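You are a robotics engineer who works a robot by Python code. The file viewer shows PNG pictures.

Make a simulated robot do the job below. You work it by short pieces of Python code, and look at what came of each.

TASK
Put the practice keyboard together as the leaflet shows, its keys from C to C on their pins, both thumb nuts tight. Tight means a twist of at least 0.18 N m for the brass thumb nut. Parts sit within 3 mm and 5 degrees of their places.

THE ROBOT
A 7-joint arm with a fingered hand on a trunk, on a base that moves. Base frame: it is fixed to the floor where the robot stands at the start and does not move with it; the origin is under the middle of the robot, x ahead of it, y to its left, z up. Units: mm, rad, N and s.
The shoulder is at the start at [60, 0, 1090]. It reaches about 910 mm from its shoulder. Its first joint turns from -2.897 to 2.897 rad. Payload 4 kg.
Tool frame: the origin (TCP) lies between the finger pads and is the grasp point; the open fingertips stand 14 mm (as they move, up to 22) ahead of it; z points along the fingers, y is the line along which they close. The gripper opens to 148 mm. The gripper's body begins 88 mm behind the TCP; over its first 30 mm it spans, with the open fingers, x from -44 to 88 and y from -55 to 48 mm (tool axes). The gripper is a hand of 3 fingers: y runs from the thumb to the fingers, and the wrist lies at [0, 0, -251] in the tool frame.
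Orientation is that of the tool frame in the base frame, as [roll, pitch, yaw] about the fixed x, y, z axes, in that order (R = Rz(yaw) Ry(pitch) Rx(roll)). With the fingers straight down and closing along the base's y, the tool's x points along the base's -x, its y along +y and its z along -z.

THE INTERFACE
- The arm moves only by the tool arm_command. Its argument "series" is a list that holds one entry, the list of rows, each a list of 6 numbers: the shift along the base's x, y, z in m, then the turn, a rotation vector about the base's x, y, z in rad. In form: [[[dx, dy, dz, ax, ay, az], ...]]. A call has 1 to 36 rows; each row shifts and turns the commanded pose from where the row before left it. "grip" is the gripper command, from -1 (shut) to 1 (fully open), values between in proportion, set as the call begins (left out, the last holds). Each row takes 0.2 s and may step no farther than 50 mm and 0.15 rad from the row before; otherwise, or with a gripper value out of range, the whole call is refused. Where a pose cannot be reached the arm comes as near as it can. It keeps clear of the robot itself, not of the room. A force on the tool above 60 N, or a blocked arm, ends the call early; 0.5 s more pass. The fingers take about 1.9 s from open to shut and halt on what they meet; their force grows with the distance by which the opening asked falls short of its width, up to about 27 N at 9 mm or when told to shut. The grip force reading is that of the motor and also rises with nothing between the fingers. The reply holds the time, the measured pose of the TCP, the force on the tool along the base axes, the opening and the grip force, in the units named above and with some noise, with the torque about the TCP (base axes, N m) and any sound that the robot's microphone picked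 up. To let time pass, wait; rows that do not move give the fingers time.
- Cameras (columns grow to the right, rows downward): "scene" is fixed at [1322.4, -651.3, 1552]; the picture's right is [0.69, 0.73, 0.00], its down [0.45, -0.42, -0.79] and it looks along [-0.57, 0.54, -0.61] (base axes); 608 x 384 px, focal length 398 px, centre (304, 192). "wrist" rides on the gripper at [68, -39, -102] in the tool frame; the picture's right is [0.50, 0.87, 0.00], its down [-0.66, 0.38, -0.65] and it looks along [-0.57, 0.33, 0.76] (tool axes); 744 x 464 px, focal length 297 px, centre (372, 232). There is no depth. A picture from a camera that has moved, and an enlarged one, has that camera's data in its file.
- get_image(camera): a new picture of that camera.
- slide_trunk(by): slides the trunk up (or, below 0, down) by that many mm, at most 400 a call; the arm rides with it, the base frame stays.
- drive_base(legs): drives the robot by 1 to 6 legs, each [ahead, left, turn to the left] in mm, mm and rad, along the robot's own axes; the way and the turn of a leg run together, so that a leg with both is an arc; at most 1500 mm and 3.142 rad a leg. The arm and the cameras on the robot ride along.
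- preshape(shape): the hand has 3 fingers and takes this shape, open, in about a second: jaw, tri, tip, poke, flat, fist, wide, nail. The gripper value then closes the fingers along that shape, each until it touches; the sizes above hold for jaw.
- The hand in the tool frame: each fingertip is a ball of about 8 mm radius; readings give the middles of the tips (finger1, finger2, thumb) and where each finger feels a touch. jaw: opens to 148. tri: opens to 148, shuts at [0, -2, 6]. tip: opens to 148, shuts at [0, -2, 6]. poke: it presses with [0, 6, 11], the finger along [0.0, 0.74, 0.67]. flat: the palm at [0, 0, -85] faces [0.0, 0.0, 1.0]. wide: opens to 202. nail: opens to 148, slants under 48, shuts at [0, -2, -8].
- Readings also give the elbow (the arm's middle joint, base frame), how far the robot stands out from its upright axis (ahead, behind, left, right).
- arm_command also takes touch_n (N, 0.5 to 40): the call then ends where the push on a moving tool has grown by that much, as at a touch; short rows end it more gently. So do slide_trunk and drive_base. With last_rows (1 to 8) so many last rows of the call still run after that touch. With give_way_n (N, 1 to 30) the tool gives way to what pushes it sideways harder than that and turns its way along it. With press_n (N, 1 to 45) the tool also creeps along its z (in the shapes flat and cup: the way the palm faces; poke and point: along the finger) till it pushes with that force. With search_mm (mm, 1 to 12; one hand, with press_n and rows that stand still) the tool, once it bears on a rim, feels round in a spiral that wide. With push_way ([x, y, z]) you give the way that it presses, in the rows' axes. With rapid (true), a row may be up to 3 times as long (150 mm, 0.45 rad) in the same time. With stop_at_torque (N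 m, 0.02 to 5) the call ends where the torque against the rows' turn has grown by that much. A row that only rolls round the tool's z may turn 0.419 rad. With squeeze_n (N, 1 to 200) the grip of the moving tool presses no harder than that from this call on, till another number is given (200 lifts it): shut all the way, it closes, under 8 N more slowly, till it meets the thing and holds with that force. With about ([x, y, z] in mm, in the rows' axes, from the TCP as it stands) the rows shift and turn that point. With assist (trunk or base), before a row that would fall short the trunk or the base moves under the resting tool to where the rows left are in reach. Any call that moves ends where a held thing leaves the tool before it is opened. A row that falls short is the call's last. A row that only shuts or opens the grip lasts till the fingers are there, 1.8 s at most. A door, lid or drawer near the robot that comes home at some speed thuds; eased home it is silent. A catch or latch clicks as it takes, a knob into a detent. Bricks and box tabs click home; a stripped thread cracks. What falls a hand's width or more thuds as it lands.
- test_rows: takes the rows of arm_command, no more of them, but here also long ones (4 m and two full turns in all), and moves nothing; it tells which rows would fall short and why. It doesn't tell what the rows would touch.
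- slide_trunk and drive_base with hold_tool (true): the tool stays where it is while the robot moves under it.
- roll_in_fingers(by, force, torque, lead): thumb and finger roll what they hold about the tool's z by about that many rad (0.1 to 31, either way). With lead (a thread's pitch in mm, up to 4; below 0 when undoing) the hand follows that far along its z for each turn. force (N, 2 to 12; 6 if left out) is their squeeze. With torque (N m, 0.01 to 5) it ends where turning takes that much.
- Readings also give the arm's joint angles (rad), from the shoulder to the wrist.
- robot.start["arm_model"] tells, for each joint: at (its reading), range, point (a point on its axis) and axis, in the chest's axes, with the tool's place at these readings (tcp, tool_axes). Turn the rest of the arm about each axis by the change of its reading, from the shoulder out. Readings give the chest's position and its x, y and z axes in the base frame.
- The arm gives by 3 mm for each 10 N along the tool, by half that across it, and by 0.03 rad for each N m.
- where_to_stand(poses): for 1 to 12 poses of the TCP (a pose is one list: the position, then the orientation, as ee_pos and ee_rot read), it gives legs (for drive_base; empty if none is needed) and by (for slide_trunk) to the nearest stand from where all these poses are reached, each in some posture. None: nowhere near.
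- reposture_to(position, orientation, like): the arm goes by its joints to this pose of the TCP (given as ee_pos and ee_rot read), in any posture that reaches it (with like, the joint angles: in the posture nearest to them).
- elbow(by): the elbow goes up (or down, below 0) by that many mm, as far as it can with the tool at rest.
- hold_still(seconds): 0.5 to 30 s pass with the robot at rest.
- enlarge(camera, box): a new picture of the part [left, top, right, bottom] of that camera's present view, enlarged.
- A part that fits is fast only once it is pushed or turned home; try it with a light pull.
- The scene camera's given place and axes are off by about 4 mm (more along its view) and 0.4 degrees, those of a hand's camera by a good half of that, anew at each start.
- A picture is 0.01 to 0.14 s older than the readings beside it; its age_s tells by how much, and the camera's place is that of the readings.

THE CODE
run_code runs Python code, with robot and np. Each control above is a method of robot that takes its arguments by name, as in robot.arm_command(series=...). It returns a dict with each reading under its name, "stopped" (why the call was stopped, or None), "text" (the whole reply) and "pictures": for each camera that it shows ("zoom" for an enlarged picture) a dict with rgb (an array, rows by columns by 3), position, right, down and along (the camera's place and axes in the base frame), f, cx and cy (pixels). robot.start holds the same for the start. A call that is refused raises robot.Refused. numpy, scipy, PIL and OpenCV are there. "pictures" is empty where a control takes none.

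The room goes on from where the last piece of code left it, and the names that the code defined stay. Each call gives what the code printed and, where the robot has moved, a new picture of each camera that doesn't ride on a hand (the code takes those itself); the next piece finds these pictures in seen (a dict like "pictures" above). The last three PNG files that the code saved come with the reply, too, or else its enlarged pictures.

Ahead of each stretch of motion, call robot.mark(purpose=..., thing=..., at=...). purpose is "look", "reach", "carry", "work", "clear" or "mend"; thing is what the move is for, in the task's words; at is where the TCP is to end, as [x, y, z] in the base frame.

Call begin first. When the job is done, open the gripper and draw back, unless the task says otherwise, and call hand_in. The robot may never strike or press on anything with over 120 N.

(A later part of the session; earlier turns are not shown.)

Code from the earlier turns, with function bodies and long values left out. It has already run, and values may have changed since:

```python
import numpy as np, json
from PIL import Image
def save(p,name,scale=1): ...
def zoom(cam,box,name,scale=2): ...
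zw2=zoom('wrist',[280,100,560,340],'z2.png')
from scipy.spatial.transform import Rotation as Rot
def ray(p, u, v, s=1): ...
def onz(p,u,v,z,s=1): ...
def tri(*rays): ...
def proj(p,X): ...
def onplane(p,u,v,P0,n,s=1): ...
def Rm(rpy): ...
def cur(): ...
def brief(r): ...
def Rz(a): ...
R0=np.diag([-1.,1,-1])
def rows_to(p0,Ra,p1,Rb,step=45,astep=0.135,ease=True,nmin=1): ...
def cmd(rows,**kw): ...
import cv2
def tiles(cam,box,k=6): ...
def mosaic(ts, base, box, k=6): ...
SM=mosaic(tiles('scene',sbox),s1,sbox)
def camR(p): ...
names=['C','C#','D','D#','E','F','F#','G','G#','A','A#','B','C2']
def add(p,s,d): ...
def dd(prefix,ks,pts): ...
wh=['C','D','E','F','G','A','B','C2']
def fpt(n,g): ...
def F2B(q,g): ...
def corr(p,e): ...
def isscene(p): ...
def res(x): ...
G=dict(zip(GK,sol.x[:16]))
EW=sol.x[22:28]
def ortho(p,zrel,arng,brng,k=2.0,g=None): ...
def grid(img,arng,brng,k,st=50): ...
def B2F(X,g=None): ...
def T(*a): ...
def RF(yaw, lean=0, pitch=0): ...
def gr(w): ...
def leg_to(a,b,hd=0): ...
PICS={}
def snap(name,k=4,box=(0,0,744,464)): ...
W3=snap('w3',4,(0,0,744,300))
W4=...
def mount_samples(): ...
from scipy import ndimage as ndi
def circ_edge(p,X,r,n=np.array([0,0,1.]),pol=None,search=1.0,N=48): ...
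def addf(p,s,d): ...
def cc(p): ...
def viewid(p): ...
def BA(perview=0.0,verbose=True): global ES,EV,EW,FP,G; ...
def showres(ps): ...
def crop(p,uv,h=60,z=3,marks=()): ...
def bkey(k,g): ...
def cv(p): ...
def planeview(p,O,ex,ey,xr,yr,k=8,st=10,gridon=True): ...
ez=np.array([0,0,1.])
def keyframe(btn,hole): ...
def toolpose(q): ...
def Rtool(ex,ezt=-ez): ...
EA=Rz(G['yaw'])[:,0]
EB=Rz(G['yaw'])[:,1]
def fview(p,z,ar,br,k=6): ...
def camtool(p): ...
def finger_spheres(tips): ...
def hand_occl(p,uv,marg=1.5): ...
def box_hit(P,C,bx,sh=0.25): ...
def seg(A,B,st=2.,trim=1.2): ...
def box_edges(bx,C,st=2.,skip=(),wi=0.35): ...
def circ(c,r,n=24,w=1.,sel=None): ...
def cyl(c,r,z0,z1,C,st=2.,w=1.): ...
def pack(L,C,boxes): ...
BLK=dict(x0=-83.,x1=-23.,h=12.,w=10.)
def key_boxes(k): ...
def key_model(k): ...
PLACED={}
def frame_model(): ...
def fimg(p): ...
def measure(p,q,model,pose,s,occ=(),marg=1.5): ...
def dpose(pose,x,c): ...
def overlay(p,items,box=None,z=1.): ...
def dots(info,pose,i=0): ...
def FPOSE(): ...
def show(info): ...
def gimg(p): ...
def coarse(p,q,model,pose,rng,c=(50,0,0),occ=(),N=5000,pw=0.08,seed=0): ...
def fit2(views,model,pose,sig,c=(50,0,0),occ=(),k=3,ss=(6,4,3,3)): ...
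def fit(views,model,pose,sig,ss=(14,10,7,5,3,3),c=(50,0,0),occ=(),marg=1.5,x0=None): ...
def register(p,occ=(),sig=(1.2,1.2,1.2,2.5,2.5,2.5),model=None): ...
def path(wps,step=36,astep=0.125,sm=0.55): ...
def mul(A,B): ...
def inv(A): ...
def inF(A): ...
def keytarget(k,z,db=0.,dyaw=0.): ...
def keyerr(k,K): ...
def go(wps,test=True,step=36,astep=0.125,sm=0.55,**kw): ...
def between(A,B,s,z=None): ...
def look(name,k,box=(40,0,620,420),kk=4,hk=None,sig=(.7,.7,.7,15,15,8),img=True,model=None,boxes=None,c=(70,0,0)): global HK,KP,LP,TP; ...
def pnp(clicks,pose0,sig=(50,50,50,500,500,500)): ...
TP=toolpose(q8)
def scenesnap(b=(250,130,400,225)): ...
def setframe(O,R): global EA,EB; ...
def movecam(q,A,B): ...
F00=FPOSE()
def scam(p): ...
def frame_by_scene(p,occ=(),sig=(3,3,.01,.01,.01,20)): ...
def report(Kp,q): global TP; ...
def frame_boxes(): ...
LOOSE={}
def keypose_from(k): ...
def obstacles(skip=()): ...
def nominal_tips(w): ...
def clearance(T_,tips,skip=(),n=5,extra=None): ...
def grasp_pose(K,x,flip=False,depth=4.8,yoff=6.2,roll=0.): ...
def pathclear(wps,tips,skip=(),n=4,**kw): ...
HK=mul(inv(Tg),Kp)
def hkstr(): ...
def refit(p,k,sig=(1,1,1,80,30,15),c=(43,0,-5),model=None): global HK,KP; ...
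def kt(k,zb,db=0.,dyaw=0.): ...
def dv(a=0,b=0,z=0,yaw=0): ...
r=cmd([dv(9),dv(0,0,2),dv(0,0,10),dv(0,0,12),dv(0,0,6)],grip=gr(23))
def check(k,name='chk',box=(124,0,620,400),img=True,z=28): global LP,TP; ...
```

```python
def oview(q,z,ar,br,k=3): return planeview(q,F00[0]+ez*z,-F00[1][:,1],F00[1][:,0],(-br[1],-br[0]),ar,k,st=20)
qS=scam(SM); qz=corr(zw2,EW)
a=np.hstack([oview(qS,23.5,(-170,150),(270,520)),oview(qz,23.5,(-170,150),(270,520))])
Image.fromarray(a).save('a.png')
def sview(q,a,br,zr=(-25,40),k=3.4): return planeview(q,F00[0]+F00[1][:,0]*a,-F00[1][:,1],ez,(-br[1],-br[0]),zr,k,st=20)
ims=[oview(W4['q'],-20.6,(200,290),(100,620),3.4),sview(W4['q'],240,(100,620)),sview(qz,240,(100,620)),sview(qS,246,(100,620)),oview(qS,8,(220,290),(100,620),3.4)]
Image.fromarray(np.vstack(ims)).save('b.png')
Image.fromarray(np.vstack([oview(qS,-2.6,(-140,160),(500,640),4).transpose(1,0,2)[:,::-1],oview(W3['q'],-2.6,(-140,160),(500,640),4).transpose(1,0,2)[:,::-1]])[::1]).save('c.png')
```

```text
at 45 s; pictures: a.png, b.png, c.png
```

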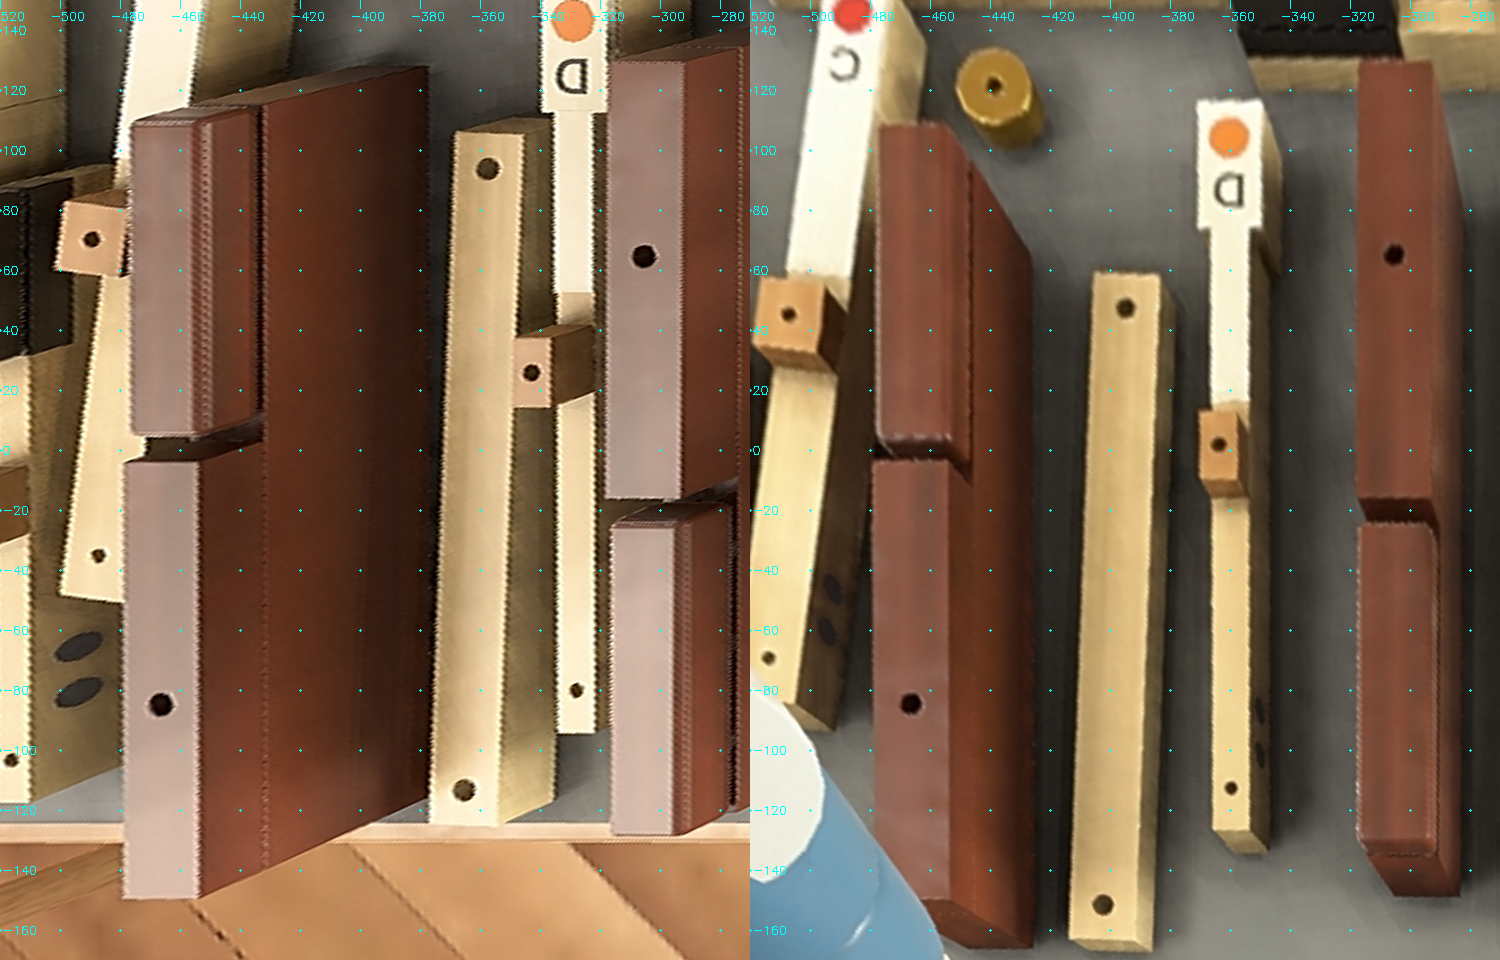

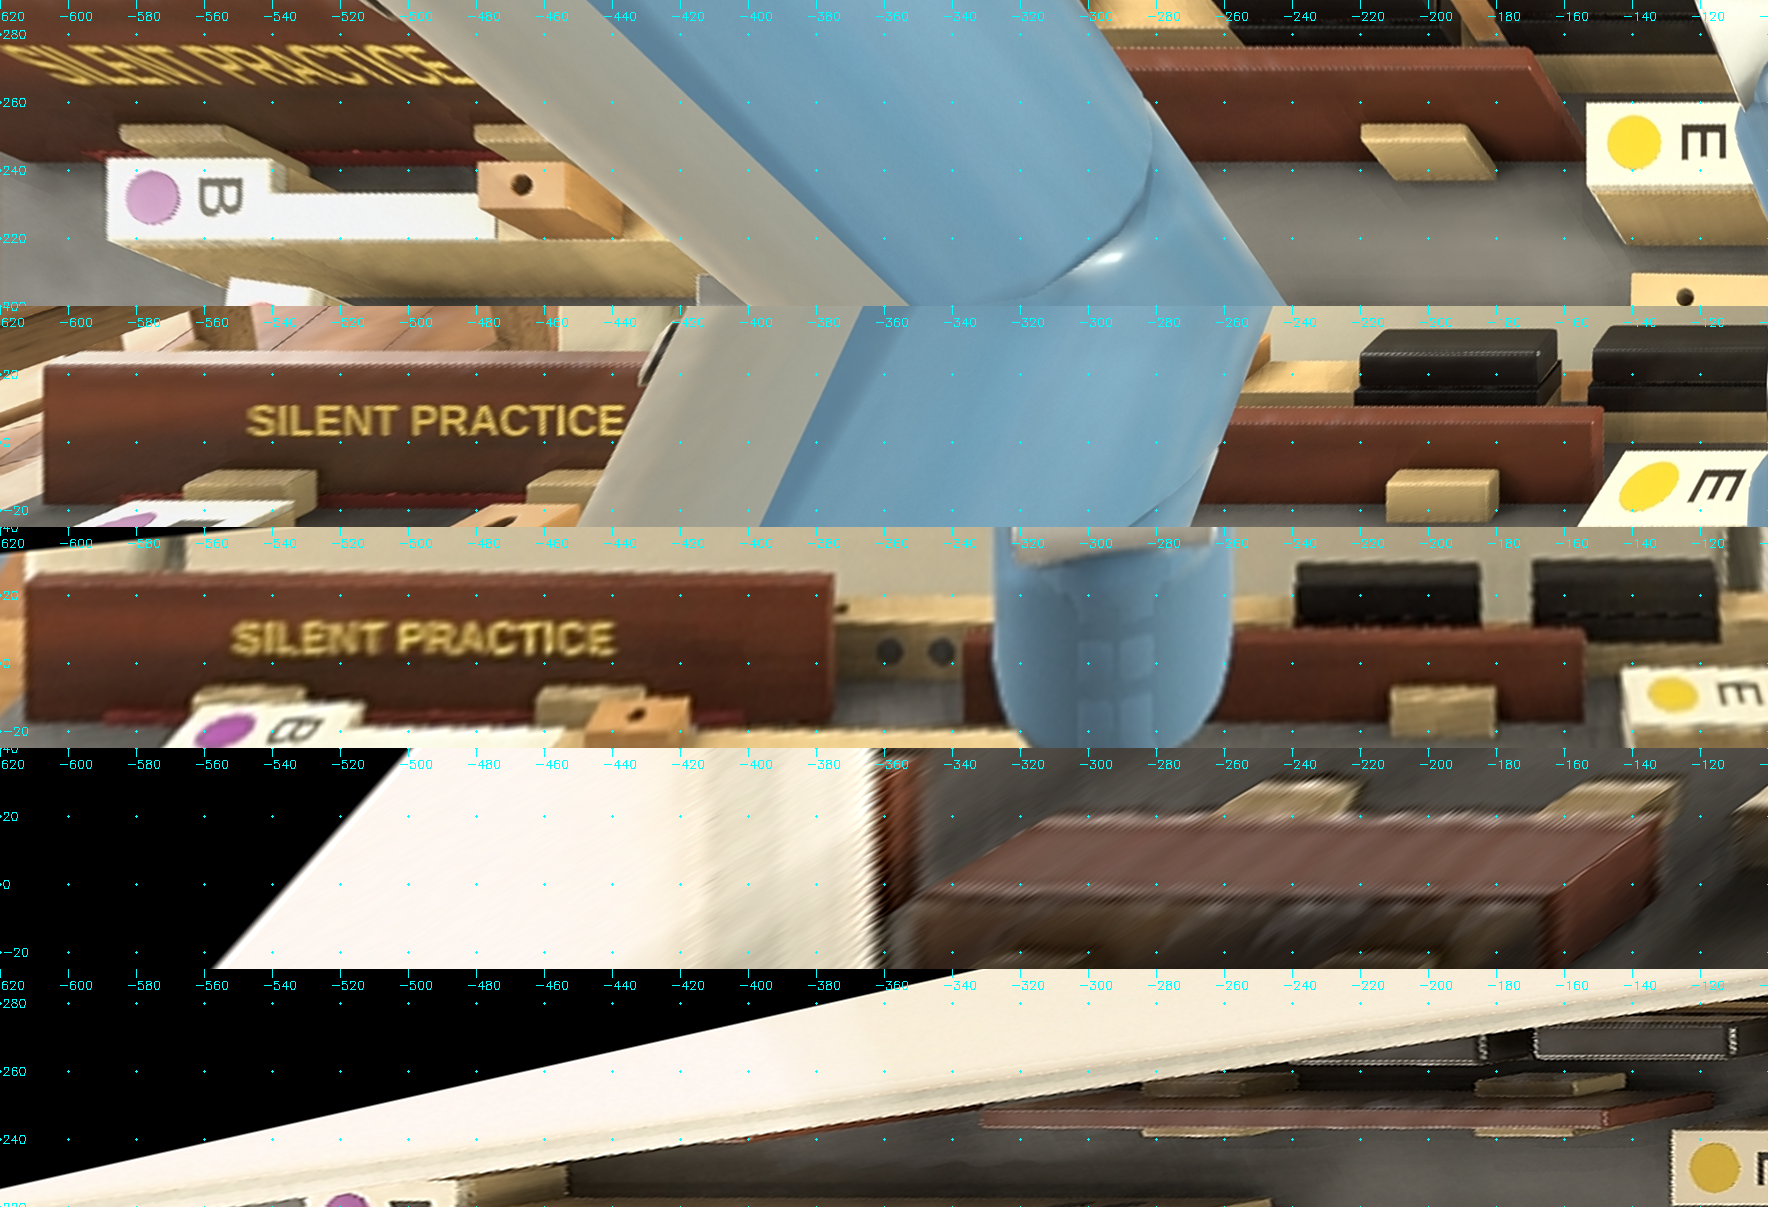

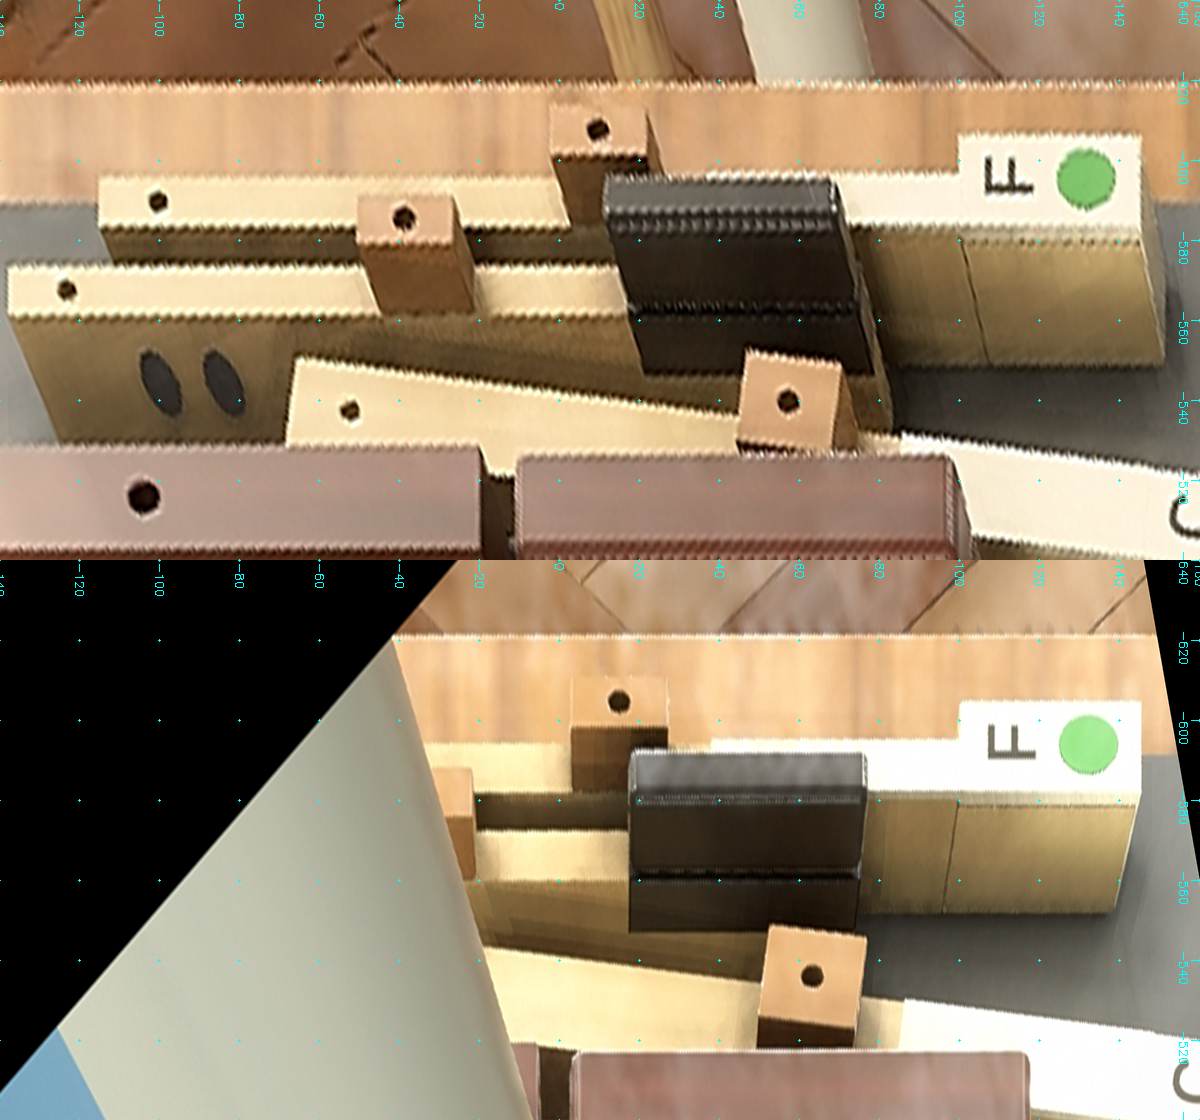

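```python
def old(a,b,z,yaw): return mul(F00,(np.array([a,b,z],float),Rz(yaw)))
CHB=[(-130,130,-12.7,12.7,-44,0)]
LOOSE['ch1']=(old(-0.4,305,23.5,0.2),CHB); LOOSE['ch2']=(old(-19.9,464.8,23.5,178.85),CHB)
LOOSE['rail_']=(old(-29.6,416.8,-8.7,-2.26),[(-121,121,-11,11,-12,0)])
LOOSE['F']=(old(14.8,588.4,-2.6,180),key_boxes('F')); LOOSE['K5']=(old(-8.2,566.6,-2.6,180),key_boxes('K5')); LOOSE['K3']=(old(269.1,268,-2.6,90),key_boxes('K3'))
LOOSE['B']=(old(209,419,-2.6,-90),key_boxes('B'))
LOOSE['slip']=(old(246,244.5,3.6,90),[(-92.5,92.5,-3,3,-24,0),(-66,-34,-9,9,-24,-13),(34,66,-9,9,-24,-13)])
LOOSE['name']=(old(246,495,20,90),[(-120,120,-3,3,-41,0),(-66,-34,-9,9,-41,-29),(34,66,-9,9,-41,-29)])
LOOSE['nut1']=(old(-133.6,159,-7.4,0),[(-12,12,-12,12,-13,0)]); LOOSE['nut2']=(old(158.6,459.6,-7.4,0),[(-12,12,-12,12,-13,0)])
LOOSE['leaflet']=(F00,[(-185,25,-610,-165,-35,250)])
def partpts(bs):
    P=[]
    for b in bs:
        xs=np.linspace(b[0],b[1],max(2,int((b[1]-b[0])/3))); ys=np.linspace(b[2],b[3],max(2,int((b[3]-b[2])/3)))
        P+=[[x,y,b[4]] for x in xs for y in ys]
    return np.array(P)
def carryclear(wps,hk,bs,skip=(),n=4,frac=(0,1),**kw):
    rows=path(wps,**kw); p,R=np.array(wps[0][0],float),wps[0][1]; out={}; P=partpts(bs); ob=obstacles(skip); z0=p[2]
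    for i,row in enumerate(rows):
        for _ in range(2):
            p=p+np.array(row[:3])*1000/2; R=Rot.from_rotvec(np.array(row[3:])/2).as_matrix()@R
            if np.linalg.norm((p-wps[0][0])[:2])<1.5 or np.linalg.norm((p-wps[-1][0])[:2])<1.5: continue
            K=mul((p,R),hk); X=K[0]+P@K[1].T
            for name,(O,Ro),b in ob:
                Y=(X-O)@Ro; d=np.linalg.norm(np.maximum(np.maximum(np.array(b[0::2])-Y,Y-np.array(b[1::2])),0),axis=1).min(); out[name]=min(out.get(name,1e9),round(float(d),1))
    return sorted(out.items(),key=lambda t:t[1])[:n]
def yawof(R): x=Rz(G['yaw']).T@R[:,0]; y=np.degrees(np.arctan2(-x[1],-x[0])); return y-360 if y>100 else y
def turnpath(A,B,zc,s0=.12,s1=.9,rise=None,land=25,vs=25):
    """up from A, across at height zc (frame z), down to B; the turn goes the way the wrist allows"""
    ya,yb=yawof(A[1]),yawof(B[1]); La=A[1]@(Rz(ya)@Rz(G['yaw'])@R0).T; Lb=B[1]@(Rz(yb)@Rz(G['yaw'])@R0).T
    la,lb=Rot.from_matrix(La).as_rotvec(),Rot.from_matrix(Lb).as_rotvec()
    def at(s,z):
        p=A[0]+(B[0]-A[0])*s; return np.r_[p[:2],z],Rot.from_rotvec(la+(lb-la)*s).as_matrix()@Rz(ya+(yb-ya)*s)@Rz(G['yaw'])@R0
    Z=G['z']+zc; w=[A]
    z1=A[0][2]+(rise if rise is not None else (Z-A[0][2])*.7)
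    if z1-A[0][2]>1: w.append((np.r_[A[0][:2],z1],A[1],vs))
    w+=[at(s0,Z),at((s0+s1)/2,Z),at(s1,Z)]
    if land: w+=[(B[0]+ez*land,B[1]),(B[0],B[1],13)]
    else: w.append(B)
    return w
Tg=grasp_pose(LOOSE['K1'][0],37,flip=True,depth=5)
wps=turnpath(TP,Tg,95,rise=15,land=40,s0=.15,s1=.85)
print(yawof(TP[1]),yawof(Tg[1]),pathclear(wps,nominal_tips(32)))
hk=mul(inv(Tg),LOOSE['K1'][0])
for z in(26,24,22): print(z,clearance(mul(keytarget('C#',z+18),inv(hk)),[[12,7,6],[-12,7,6],[0,-17,6]],n=3),clearance(mul(keytarget('C#',z+18),inv(hk)),nominal_tips(24),n=3))
robot.mark(purpose='reach',thing='black key for C sharp',at=list(Tg[0]))
r=go(wps,grip=gr(32)); print(Tg[0])
def lookpick(k,name='pk',img=True,box=(124,0,620,400),kk=3):
    global TP,LP
    p=snap(name,kk,box); LP=p; q=corr(p,EW); p['q']=q; K,ik=fit2([(p,q)],key_model(k),LOOSE[k][0],(1.5,1.5,1.2,10,5,8),c=(40,0,0))
    TP=toolpose(q); hk=mul(inv(TP),K); print(show(ik),round(ik['sc'],2),'key in tool',hk[0],Rot.from_matrix(hk[1]@np.diag([1,-1,-1] if hk[1][0,0]>0 else [-1,1,-1])).as_rotvec()*1000)
    if img: Image.fromarray(overlay(p,dots(ik,K),None,.6*4/kk*.85)).save('a.png')
    return K,hk
K,HK=lookpick('K1')
```

```text
-179.89739279736472 -89.3604860041424 [('K1/th', 3.3), ('mat/f1', 4.2), ('stud/th', 4.3), ('B/f1', 7.1)]
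26 [('stud/f2', -0.7), ('key C/f1', 2.2), ('pin C#/f1', 3.3)] [('stud/f2', -1.5), ('key C/f1', -0.8), ('pin D#/th', 5.6)]
24 [('stud/f2', -1.2), ('key C/f1', 0.2), ('pin C#/f1', 3.3)] [('key C/f1', -1.7), ('stud/f2', -1.7), ('pin D#/th', 5.0)]
22 [('stud/f2', -1.9), ('key C/f1', -1.8), ('pin C#/f1', 3.3)] [('key C/f1', -2.6), ('stud/f2', -2.0), ('pin D#/th', 4.3)]
t 48.8 pos [751.8, 268.0, 846.9] rot [-3.137, 0.004, 1.914] F [0.1, 0.2, 0.0] M [-0.04, -0.04, 0.0] w 31.5 gf 0.0 stop None
   rows 18 joints [0.01, 1.126, 0.487, 0.981, -0.487, 1.14, 0.433]
[752.08 267.74 848.04]
x [ 1.45 -0.42  0.4   3.71 -6.53 -2.08] sd [0.22 0.09 0.3  2.71 2.05 0.75] n 361 med 0.36 inl 1.00 0.89 key in tool [34.99 -7.23  1.  ] [-4.81 -2.41  3.22]
at 49 s; pictures: scene, a.png
```

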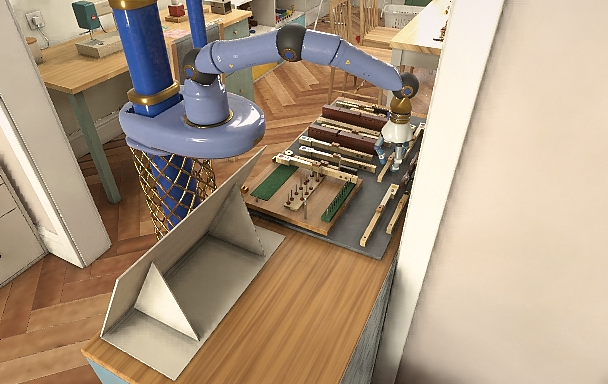

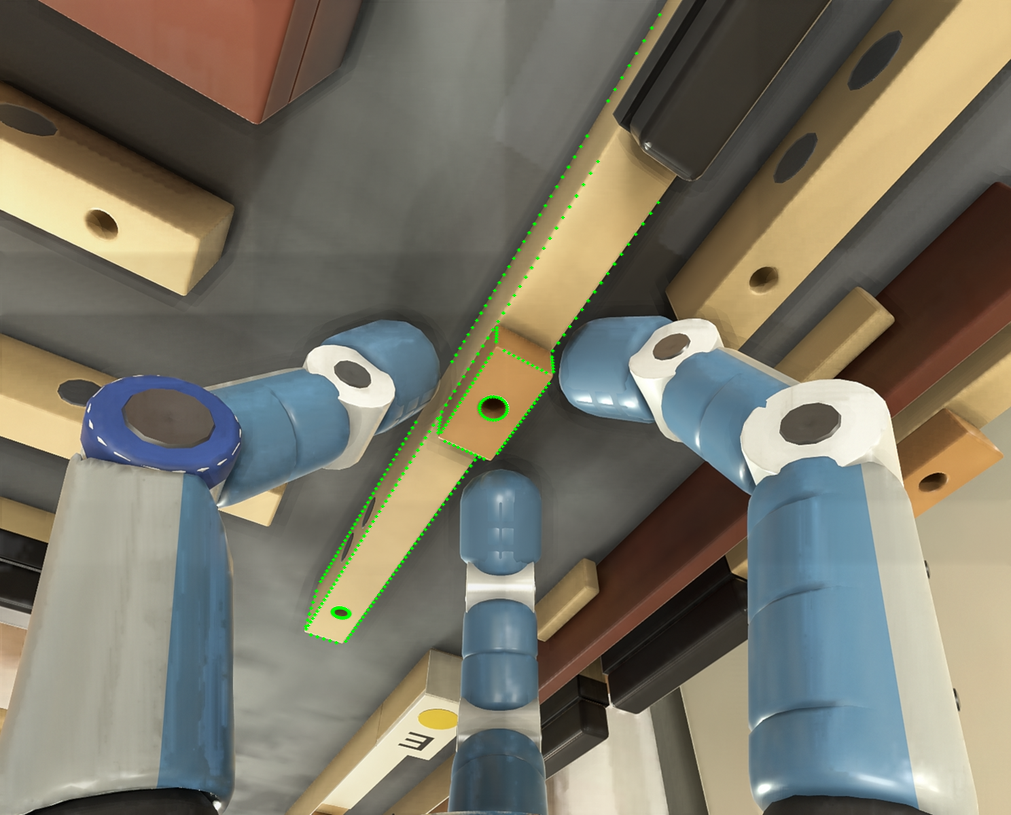

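```python
r=cmd([[0]*6],grip=gr(12)); print(r['fingertips'],r.get('touch'))
HK=(HK[0]*[1,0,1]+[0,-5.8,0],HK[1]); del LOOSE['K1']
Tg=kt('C#',52,db=-.3)
wps=turnpath(TP,Tg,105,s0=.1,s1=.9,land=22)
print(pathclear(wps,r['fingertips']),carryclear(wps,HK,key_boxes('C#')))
robot.mark(purpose='carry',thing='black key for C sharp',at=list(kt('C#',26)[0]))
r=go(wps); print(r['fingertips'],r.get('touch'))
look('h','C#',sig=(1.5,1.5,1.2,50,40,20),c=(35,0,-5),box=(124,0,620,400)); print(hkstr())
```

```text
t 50.1 pos [751.9, 268.1, 846.9] rot [-3.137, 0.004, 1.914] F [-0.5, 0.4, 0.3] M [-0.01, 0.02, -0.04] w 17.5 gf 14.4 stop None
[[6.9, 7.4, 1.5], [-6.5, 6.9, 3.3], [-0.4, -16.0, 5.4]] [[5.8, 3.0, 3.6], [-4.9, 2.9, 5.0], [0.0, -10.8, 4.7]]
[('mat/th', 9.7), ('stud/f2', 13.2), ('pin C#/th', 18.8), ('B/f1', 20.4)] [('stud', 18.7), ('pin C#', 28.3), ('pin C', 28.7), ('pin D', 29.3)]
t 54.4 pos [669.2, 52.3, 919.6] rot [-3.139, -0.01, -2.809] F [0.7, -0.5, -0.4] M [0.0, -0.04, 0.01] w 17.7 gf 15.1 stop None
   rows 19 joints [0.77, 0.709, 0.904, 1.813, -0.672, 0.972, -1.133]
[[4.9, 6.9, 2.2], [-4.7, 7.2, 2.0], [-0.4, -16.0, 5.4]] [[4.3, 4.1, 3.7], [-3.7, 4.4, 4.1], [-0.4, -10.6, 5.3]]
part  x [-0.07  1.9   1.03 65.85 -0.2   8.37] sd [0.24 0.11 0.34 2.88 2.45 0.74] n 282 med 0.47 inl 0.79 0.77
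frame x [-0.8   0.8  -0.68  0.83  1.96 -0.88] sd [0.23 0.26 0.22 1.52 1.46 0.53] n 375 med 0.88 inl 0.84 0.71
bal [-1.58  2.03 50.99] rear [-1.57  2.57 50.39] front b,z [ 1.38 51.71] rot [67.18  6.9   5.55]
in hand [35.05 -4.53 -0.02] [-70.64  -2.73  -5.23]
at 54 s; pictures: scene, a.png
```

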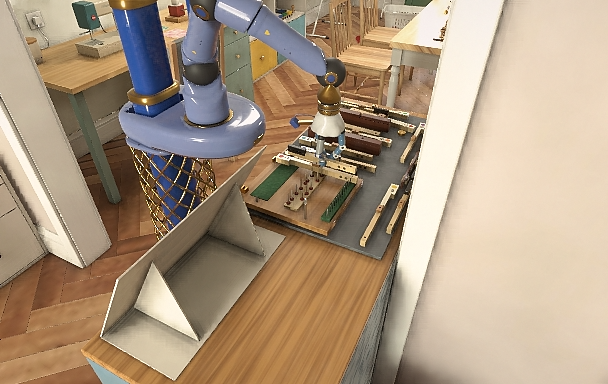

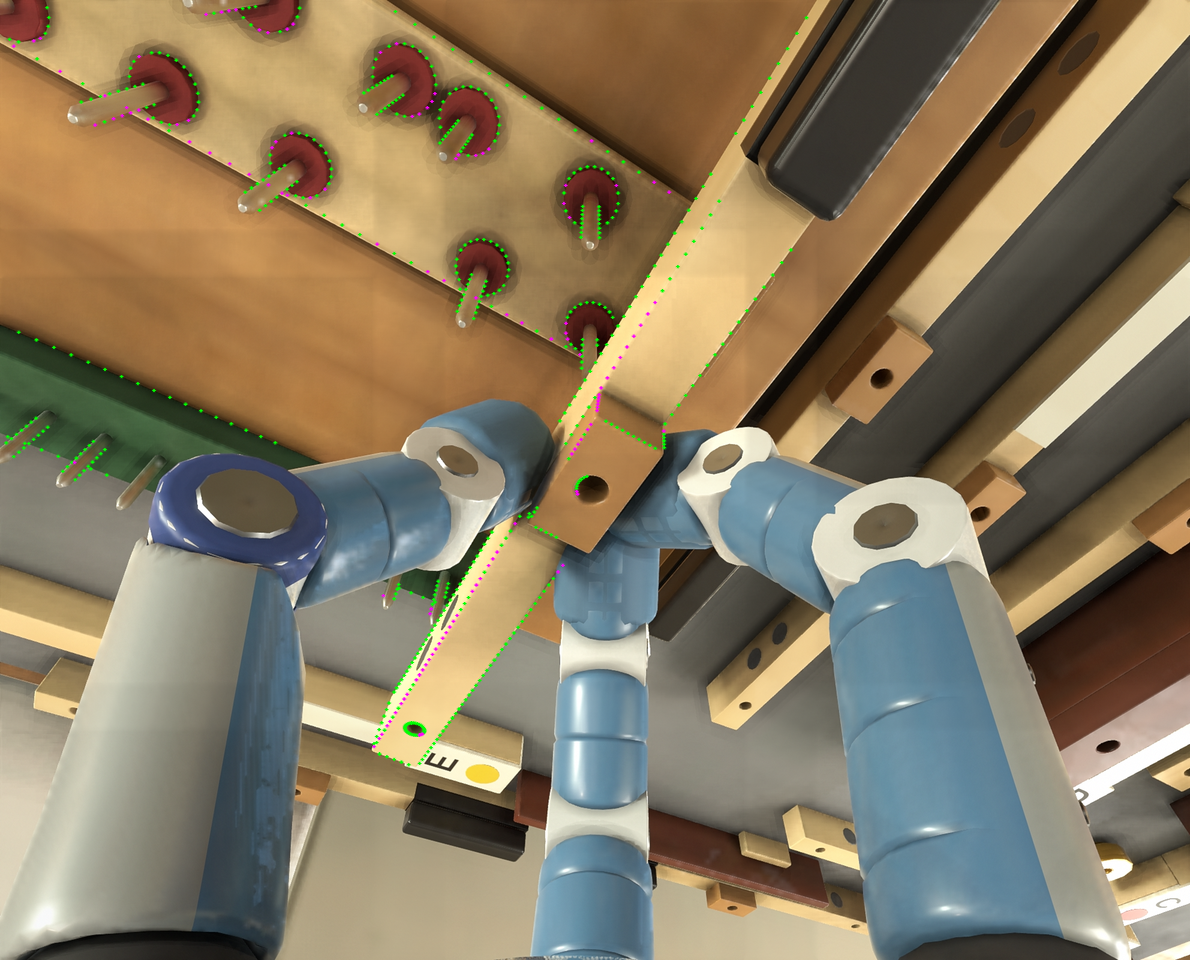

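```python
def hand_occl(p,uv,marg=1.5,dist=None):
    q=camtool(p); sp=finger_spheres(p['r']['fingertips'])
    d=np.array(q['along'])+np.outer((uv[:,0]-p['cx'])/p['f'],q['right'])+np.outer((uv[:,1]-p['cy'])/p['f'],q['down']); yn=(uv[:,1]-p['cy'])/p['f']
    d/=np.linalg.norm(d,axis=1)[:,None]; c=sp[:,:3]-q['position']; t=d@c.T; h2=(sp[:,3]+marg)**2-((c**2).sum(1)[None]-t**2)
    m=(h2>0)&(t>0)
    if dist is not None: m&=(t-np.sqrt(np.maximum(h2,0))<dist[:,None]+1)
    return m.any(1)|(yn>0.55)
import inspect
def measure(p,q,model,pose,s,occ=(),marg=1.5):
    O,R=pose; C=R.T@(np.array(q['position'])-O); P,T_,W,I=model(C)
    X=O+P@R.T; zc=(X-q['position'])@q['along']; uv=proj(q,X); h,w=p['rgb'].shape[:2]
    m=(zc>20)&(uv[:,0]>6)&(uv[:,1]>6)&(uv[:,0]<w-6)&(uv[:,1]<h-6)&(W>0)
    if 'r' in p: m&=~hand_occl(p,uv,marg,np.linalg.norm(X-q['position'],axis=1))
    for (O2,R2),bs in occ:
        for b in bs: m&=~box_hit((X-O2)@R2,R2.T@(np.array(q['position'])-O2),b,-1.2)
    P,T_,W,I,X,uv,zc=P[m],T_[m],W[m],I[m],X[m],uv[m],zc[m]
    if len(P)==0: return None
    t=proj(q,X+T_@R.T*.1)-uv; t/=np.linalg.norm(t,axis=1)[:,None]; n=np.c_[-t[:,1],t[:,0]]
    off=np.arange(-s-2,s+2.01,.5); img=fimg(p); pr=0
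    for dt in(-3,-1.5,0,1.5,3):
        pts=uv[:,None]+n[:,None]*off[None,:,None]+t[:,None]*dt*.6-.5
        pr=pr+cv2.remap(img,pts[...,0].astype(np.float32),pts[...,1].astype(np.float32),cv2.INTER_LINEAR,borderMode=cv2.BORDER_REPLICATE)/5
    g=np.linalg.norm(ndi.gaussian_filter1d(pr,1.6,axis=1,order=1),axis=2)*2
    pk=np.zeros_like(g,bool); pk[:,1:-1]=(g[:,1:-1]>=g[:,:-2])&(g[:,1:-1]>g[:,2:])
    sc=np.sqrt(g)*np.exp(-.5*(off/(s*.8))**2)*pk; j=np.clip(sc.argmax(1),1,len(off)-2); i=np.arange(len(j))
    a,b,c=g[i,j-1],g[i,j],g[i,j+1]; d=off[j]+.5*np.clip(.5*(a-c)/np.minimum(a-2*b+c,-1e-6),-1,1)
    W=W*np.clip((b-1.0)/5,0,1)*(sc.max(1)>0)
    return dict(P=P,uv=uv,n=n,d=d,W=W,I=I,tgt=uv+n*d[:,None],zc=zc)
def key_boxes(k):
    if '#' in k or k[0]=='K':
        w=12.43/2; return [(-83.3,130,-w,w,-18,0),(13.45,36.55,-w,w,0,9),(BLK['x0'],BLK['x1'],-BLK['w']/2,BLK['w']/2,0,BLK['h'])]
    i=names.index(k); w=(13.1 if i<5 else 22.5 if i==12 else 12.43)/2; j=wh.index(k); hc=94-23.5*(j+.5)-bkey(k,G)
    return [(-85.2,130,-w,w,-18,0),(-11.55,11.55,-w,w,0,9),(-130,-85,hc-11.25,hc+11.25,-18,0.4),(-85.2,-23,-w,w,-1,0.4)]
def key_model(k):
    B=key_boxes(k); blk=len(B)==3
    def f(C):
        b=B[0]; L=box_edges((-22,)+b[1:],C,skip=[(0,0)],wi=.2)+box_edges(B[1],C,st=1.,skip=[(2,0)],wi=.2)
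        if blk: L+=box_edges((b[0],-24)+b[2:],C,skip=[(0,1),(2,1)],wi=.2)
        else: L+=box_edges((-84,-24,b[2],b[3],-18,.4),C,skip=[(0,0),(0,1)],wi=.2)+box_edges(B[2],C,skip=[(0,1)],wi=.2)+[circ((-117,(B[2][2]+B[2][3])/2,.5),7.45,24)]
        L+=[circ((25 if blk else 0,0,8.9),2.66,32,1.5),circ((115,0,-.1),2.36,32,1.5)]
        return pack(L,C,B)
    return f
BLK['h']=12.2
ik=refit(LP,'C#',sig=(1,1,1,40,20,10),c=(35,0,-5)); print(keyerr('C#',KP))
Image.fromarray(overlay(LP,dots(ik,KP),(500,300,1500,1350),1)).save('a.png')
```

```text
x [-0.33 -0.13  0.58  2.55  3.36  0.49] sd [0.25 0.08 0.34 2.68 2.23 0.61] n 327 med 0.45 inl 0.75 in hand [35.37 -4.74 -0.7 ] [-73.19   0.62  -5.84]
bal [-1.95  1.88 51.59] rear [-1.94  2.49 50.69] front b,z [ 1.15 52.67] rot [69.72 10.25  6.14]
at 54 s; pictures: a.png
```

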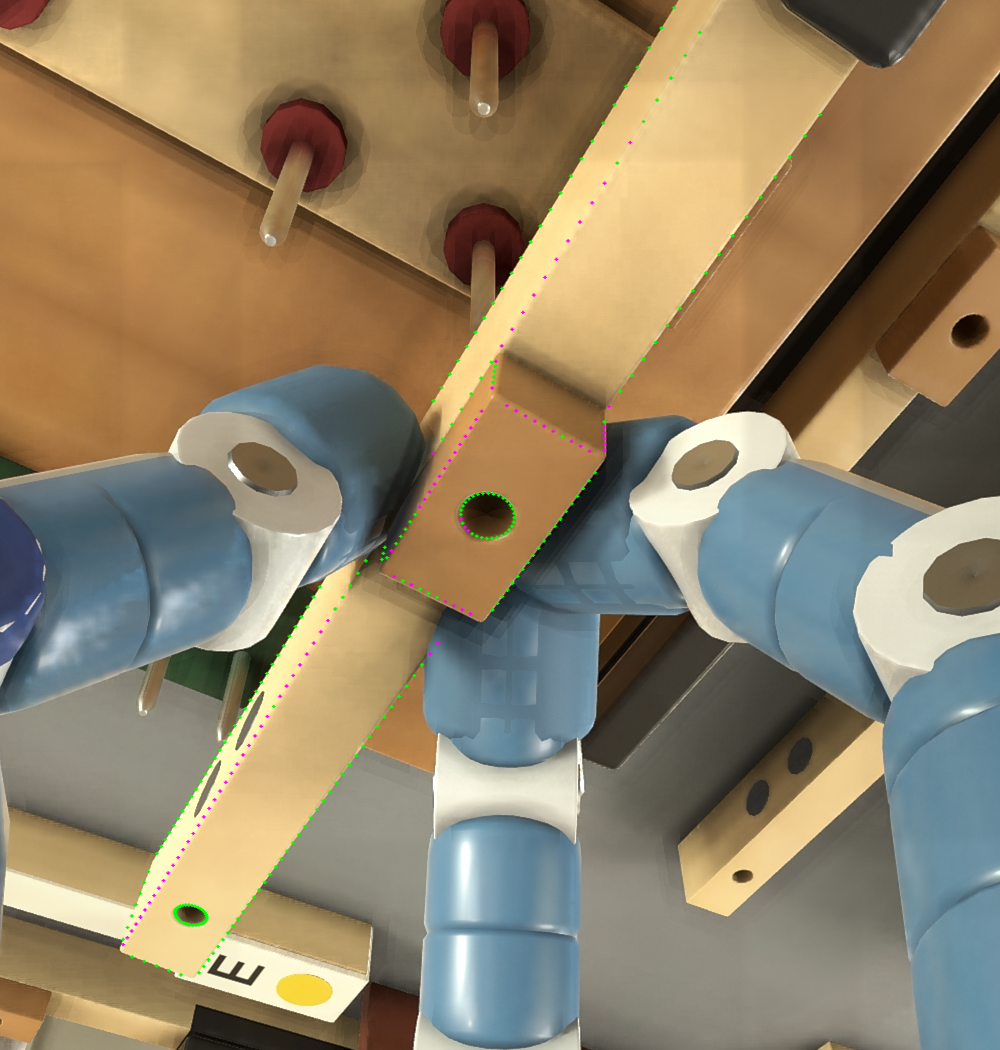

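```python
r=go([TP,kt('C#',45,db=-.3)],step=4,astep=.035)
look('h','C#',sig=(.6,.6,.6,15,10,8),c=(35,0,-5),box=(124,0,620,400),img=False); print(hkstr())
for z in(27,25,23): print(z,clearance(kt('C#',z),r['fingertips'],n=3,skip=['pin C#']),clearance(kt('C#',z),nominal_tips(22),n=3,skip=['pin C#']))
```

```text
t 55.4 pos [673.0, 52.9, 912.2] rot [-3.069, 0.001, -2.811] F [-0.4, -0.5, -0.8] M [0.01, -0.01, -0.01] w 17.7 gf 14.7 stop None
   rows 4 joints [0.705, 0.698, 0.857, 1.822, -0.73, 0.962, -1.065]
part  x [-0.08 -0.04  0.17  0.93  0.98  0.6 ] sd [0.22 0.07 0.29 2.45 1.94 0.56] n 332 med 0.47 inl 0.73 0.76
frame x [-0.47  0.85  0.65  0.22  1.14 -0.44] sd [0.21 0.25 0.23 1.52 1.39 0.53] n 369 med 0.90 inl 0.75 0.7
bal [ 1.03 -0.43 45.36] rear [ 1.04  0.09 45.36] front b,z [-1.06 45.37] rot [3.15 0.12 5.35]
in hand [35.45 -4.83 -0.9 ] [-74.12   1.58  -6.48]
27 [('stud/f2', -2.0), ('key C/f1', 4.8), ('pin D#/th', 6.6)] [('stud/f2', -2.4), ('key C/f1', -1.6), ('pin D#/th', 4.4)]
25 [('stud/f2', -2.8), ('key C/f1', 2.8), ('pin D#/th', 5.8)] [('key C/f1', -2.7), ('stud/f2', -2.6), ('pin D#/th', 3.7)]
23 [('stud/f2', -3.8), ('key C/f1', 0.8), ('pin D#/th', 5.0)] [('key C/f1', -3.7), ('stud/f2', -3.0), ('pin D#/th', 3.1)]
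at 55 s; pictures: scene, 494_zoom.png, 495_zoom.png, 496_zoom.png
```

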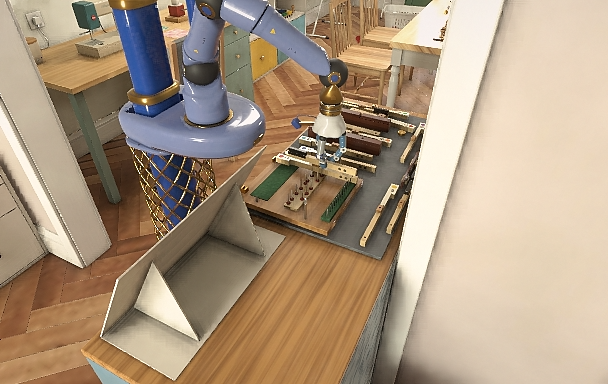

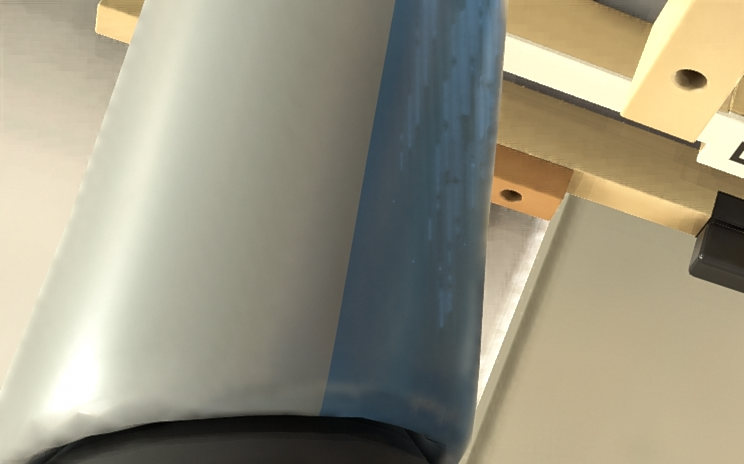

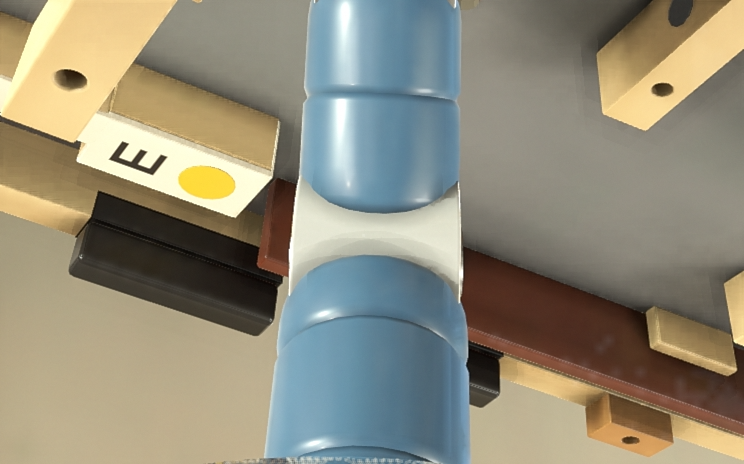

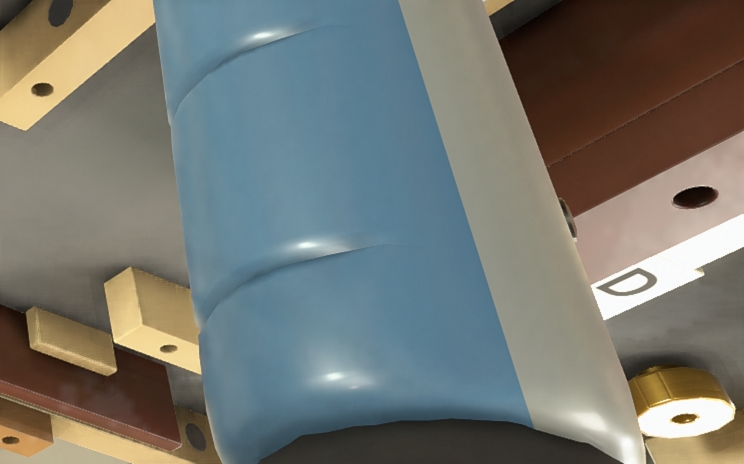

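```python
def finger_spheres(tips):
    out=[]
    for t,ang in zip(np.array(tips,float),(30,150,270)):
        u=np.array([np.cos(np.radians(ang)),np.sin(np.radians(ang)),0]); r=t@u; lat=t-u*r; lat[2]=0
        kn=u*np.interp(r,[8,19,26,50,82],[47,51,55,62,66])+ez*np.interp(r,[8,26,82],[-42,-44,-50])+lat*.45
        dj=u*np.interp(r,[-10,8,19,26,82],[9,22.5,31,36,79])+ez*np.interp(r,[8,26,82],[-12,-13.7,-15])+lat*.8
        ch=[(u*38-88*ez,11.5),(kn,9.5),(dj,8.2),(t,8.1)]
        for (A,ra),(B,rb) in zip(ch[:-1],ch[1:]):
            for s in np.linspace(0,1,10): out.append(np.r_[A+(B-A)*s,ra+(rb-ra)*s])
        out.append(np.r_[kn,13.])
    return np.array(out)
def tiny(): Image.new('RGB',(8,8)).save('t.png')
r=go([TP,kt('C#',42.5,db=-.3),kt('C#',26.3,db=-.3)],step=4.5,touch_n=3); print(r['fingertips'],r.get('touch'))
look('h','C#',sig=(.6,.6,.6,15,15,8),c=(35,0,-5),box=(124,0,620,400)); print(hkstr())
```

```text
t 56.8 pos [672.2, 52.6, 904.9] rot [-3.064, 0.005, -2.82] F [2.0, 0.7, -0.4] M [0.01, -0.02, 0.03] w 17.7 gf 15.0 stop stopped in row 4: the force on the tool changed by as much as was asked; the commanded pose now lies on the row's line, as far along as the tool got
   rows 6 joints [0.693, 0.702, 0.84, 1.84, -0.747, 0.937, -1.038]
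[[4.9, 6.9, 2.2], [-6.0, 7.4, 2.2], [-0.4, -16.0, 5.4]] [None, [-3.4, 3.5, 3.6], [0.4, -11.7, 5.1]]
part  x [ -0.08  -0.01   0.27   4.37 -11.11  -7.28] sd [0.22 0.07 0.29 2.42 1.99 0.57] n 327 med 0.41 inl 0.73 0.75
frame x [ 0.78 -0.17  1.06 -0.37  1.21 -0.3 ] sd [0.2  0.24 0.22 1.52 1.38 0.53] n 368 med 0.91 inl 0.79 0.7
bal [-0.23 -0.57 37.69] rear [-0.23 -1.46 39.14] front b,z [ 0.49 35.95] rot [ -0.52 -15.83 -10.24]
in hand [35.58 -4.59 -0.79] [-78.52  -9.24   1.21]
at 57 s; pictures: scene, a.png
```

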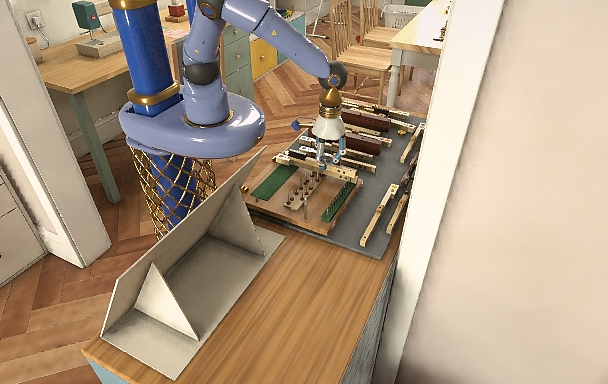

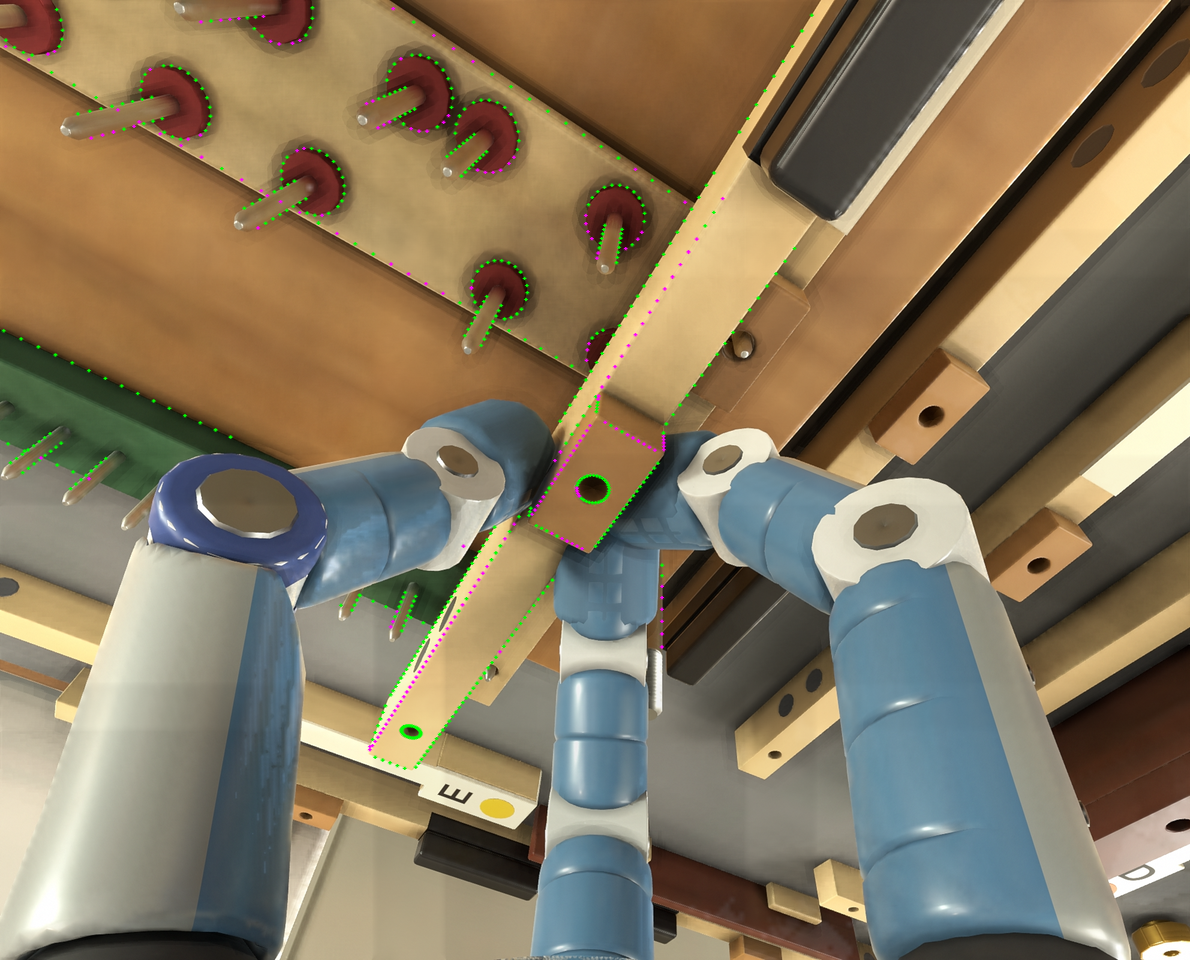

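```python
def tipsheet(p,ks,h=22,z=4,name='a.png'):
    ims=[]
    for t,k in ks:
        X=F2B(fpt(t+'_'+k,G),G); uv=proj(p['q'],X)[0]
        th=np.linspace(0,2*np.pi,16,endpoint=False); ring=proj(p['q'],X+0.75*np.c_[np.cos(th),np.sin(th),0*th])
        im=crop(p,uv,h,z,[(uv,(0,255,0))]); cv2.putText(im,t+k,(2,12),0,.45,(0,255,255),1); ims.append(im)
    return np.hstack(ims)
rows=[tipsheet(LP,[('tip','D'),('tip','E'),('tip','F'),('tip','D#'),('tip','F#'),('tip','G#'),('tip','C'),('rear','F'),('rear','C')]),
 tipsheet(PICS['w16'],[('rear','D'),('rear','D#'),('rear','E'),('rear','F'),('rear','F#'),('tip','E'),('tip','F'),('tip','G'),('tip','D#')]),
 tipsheet(PICS['w14'],[('tip','C'),('tip','C#'),('tip','G'),('tip','A'),('tip','B'),('tip','C2'),('rear','F'),('rear','E'),('rear','G')]),
 tipsheet(PICS['chk'],[('tip','C'),('tip','C#'),('tip','E'),('tip','G'),('rear','C'),('rear','C#'),('rear','D'),('rear','E'),('rear','G')])]
Image.fromarray(np.vstack(rows)).save('a.png')
```

```text
at 57 s; pictures: a.png
```

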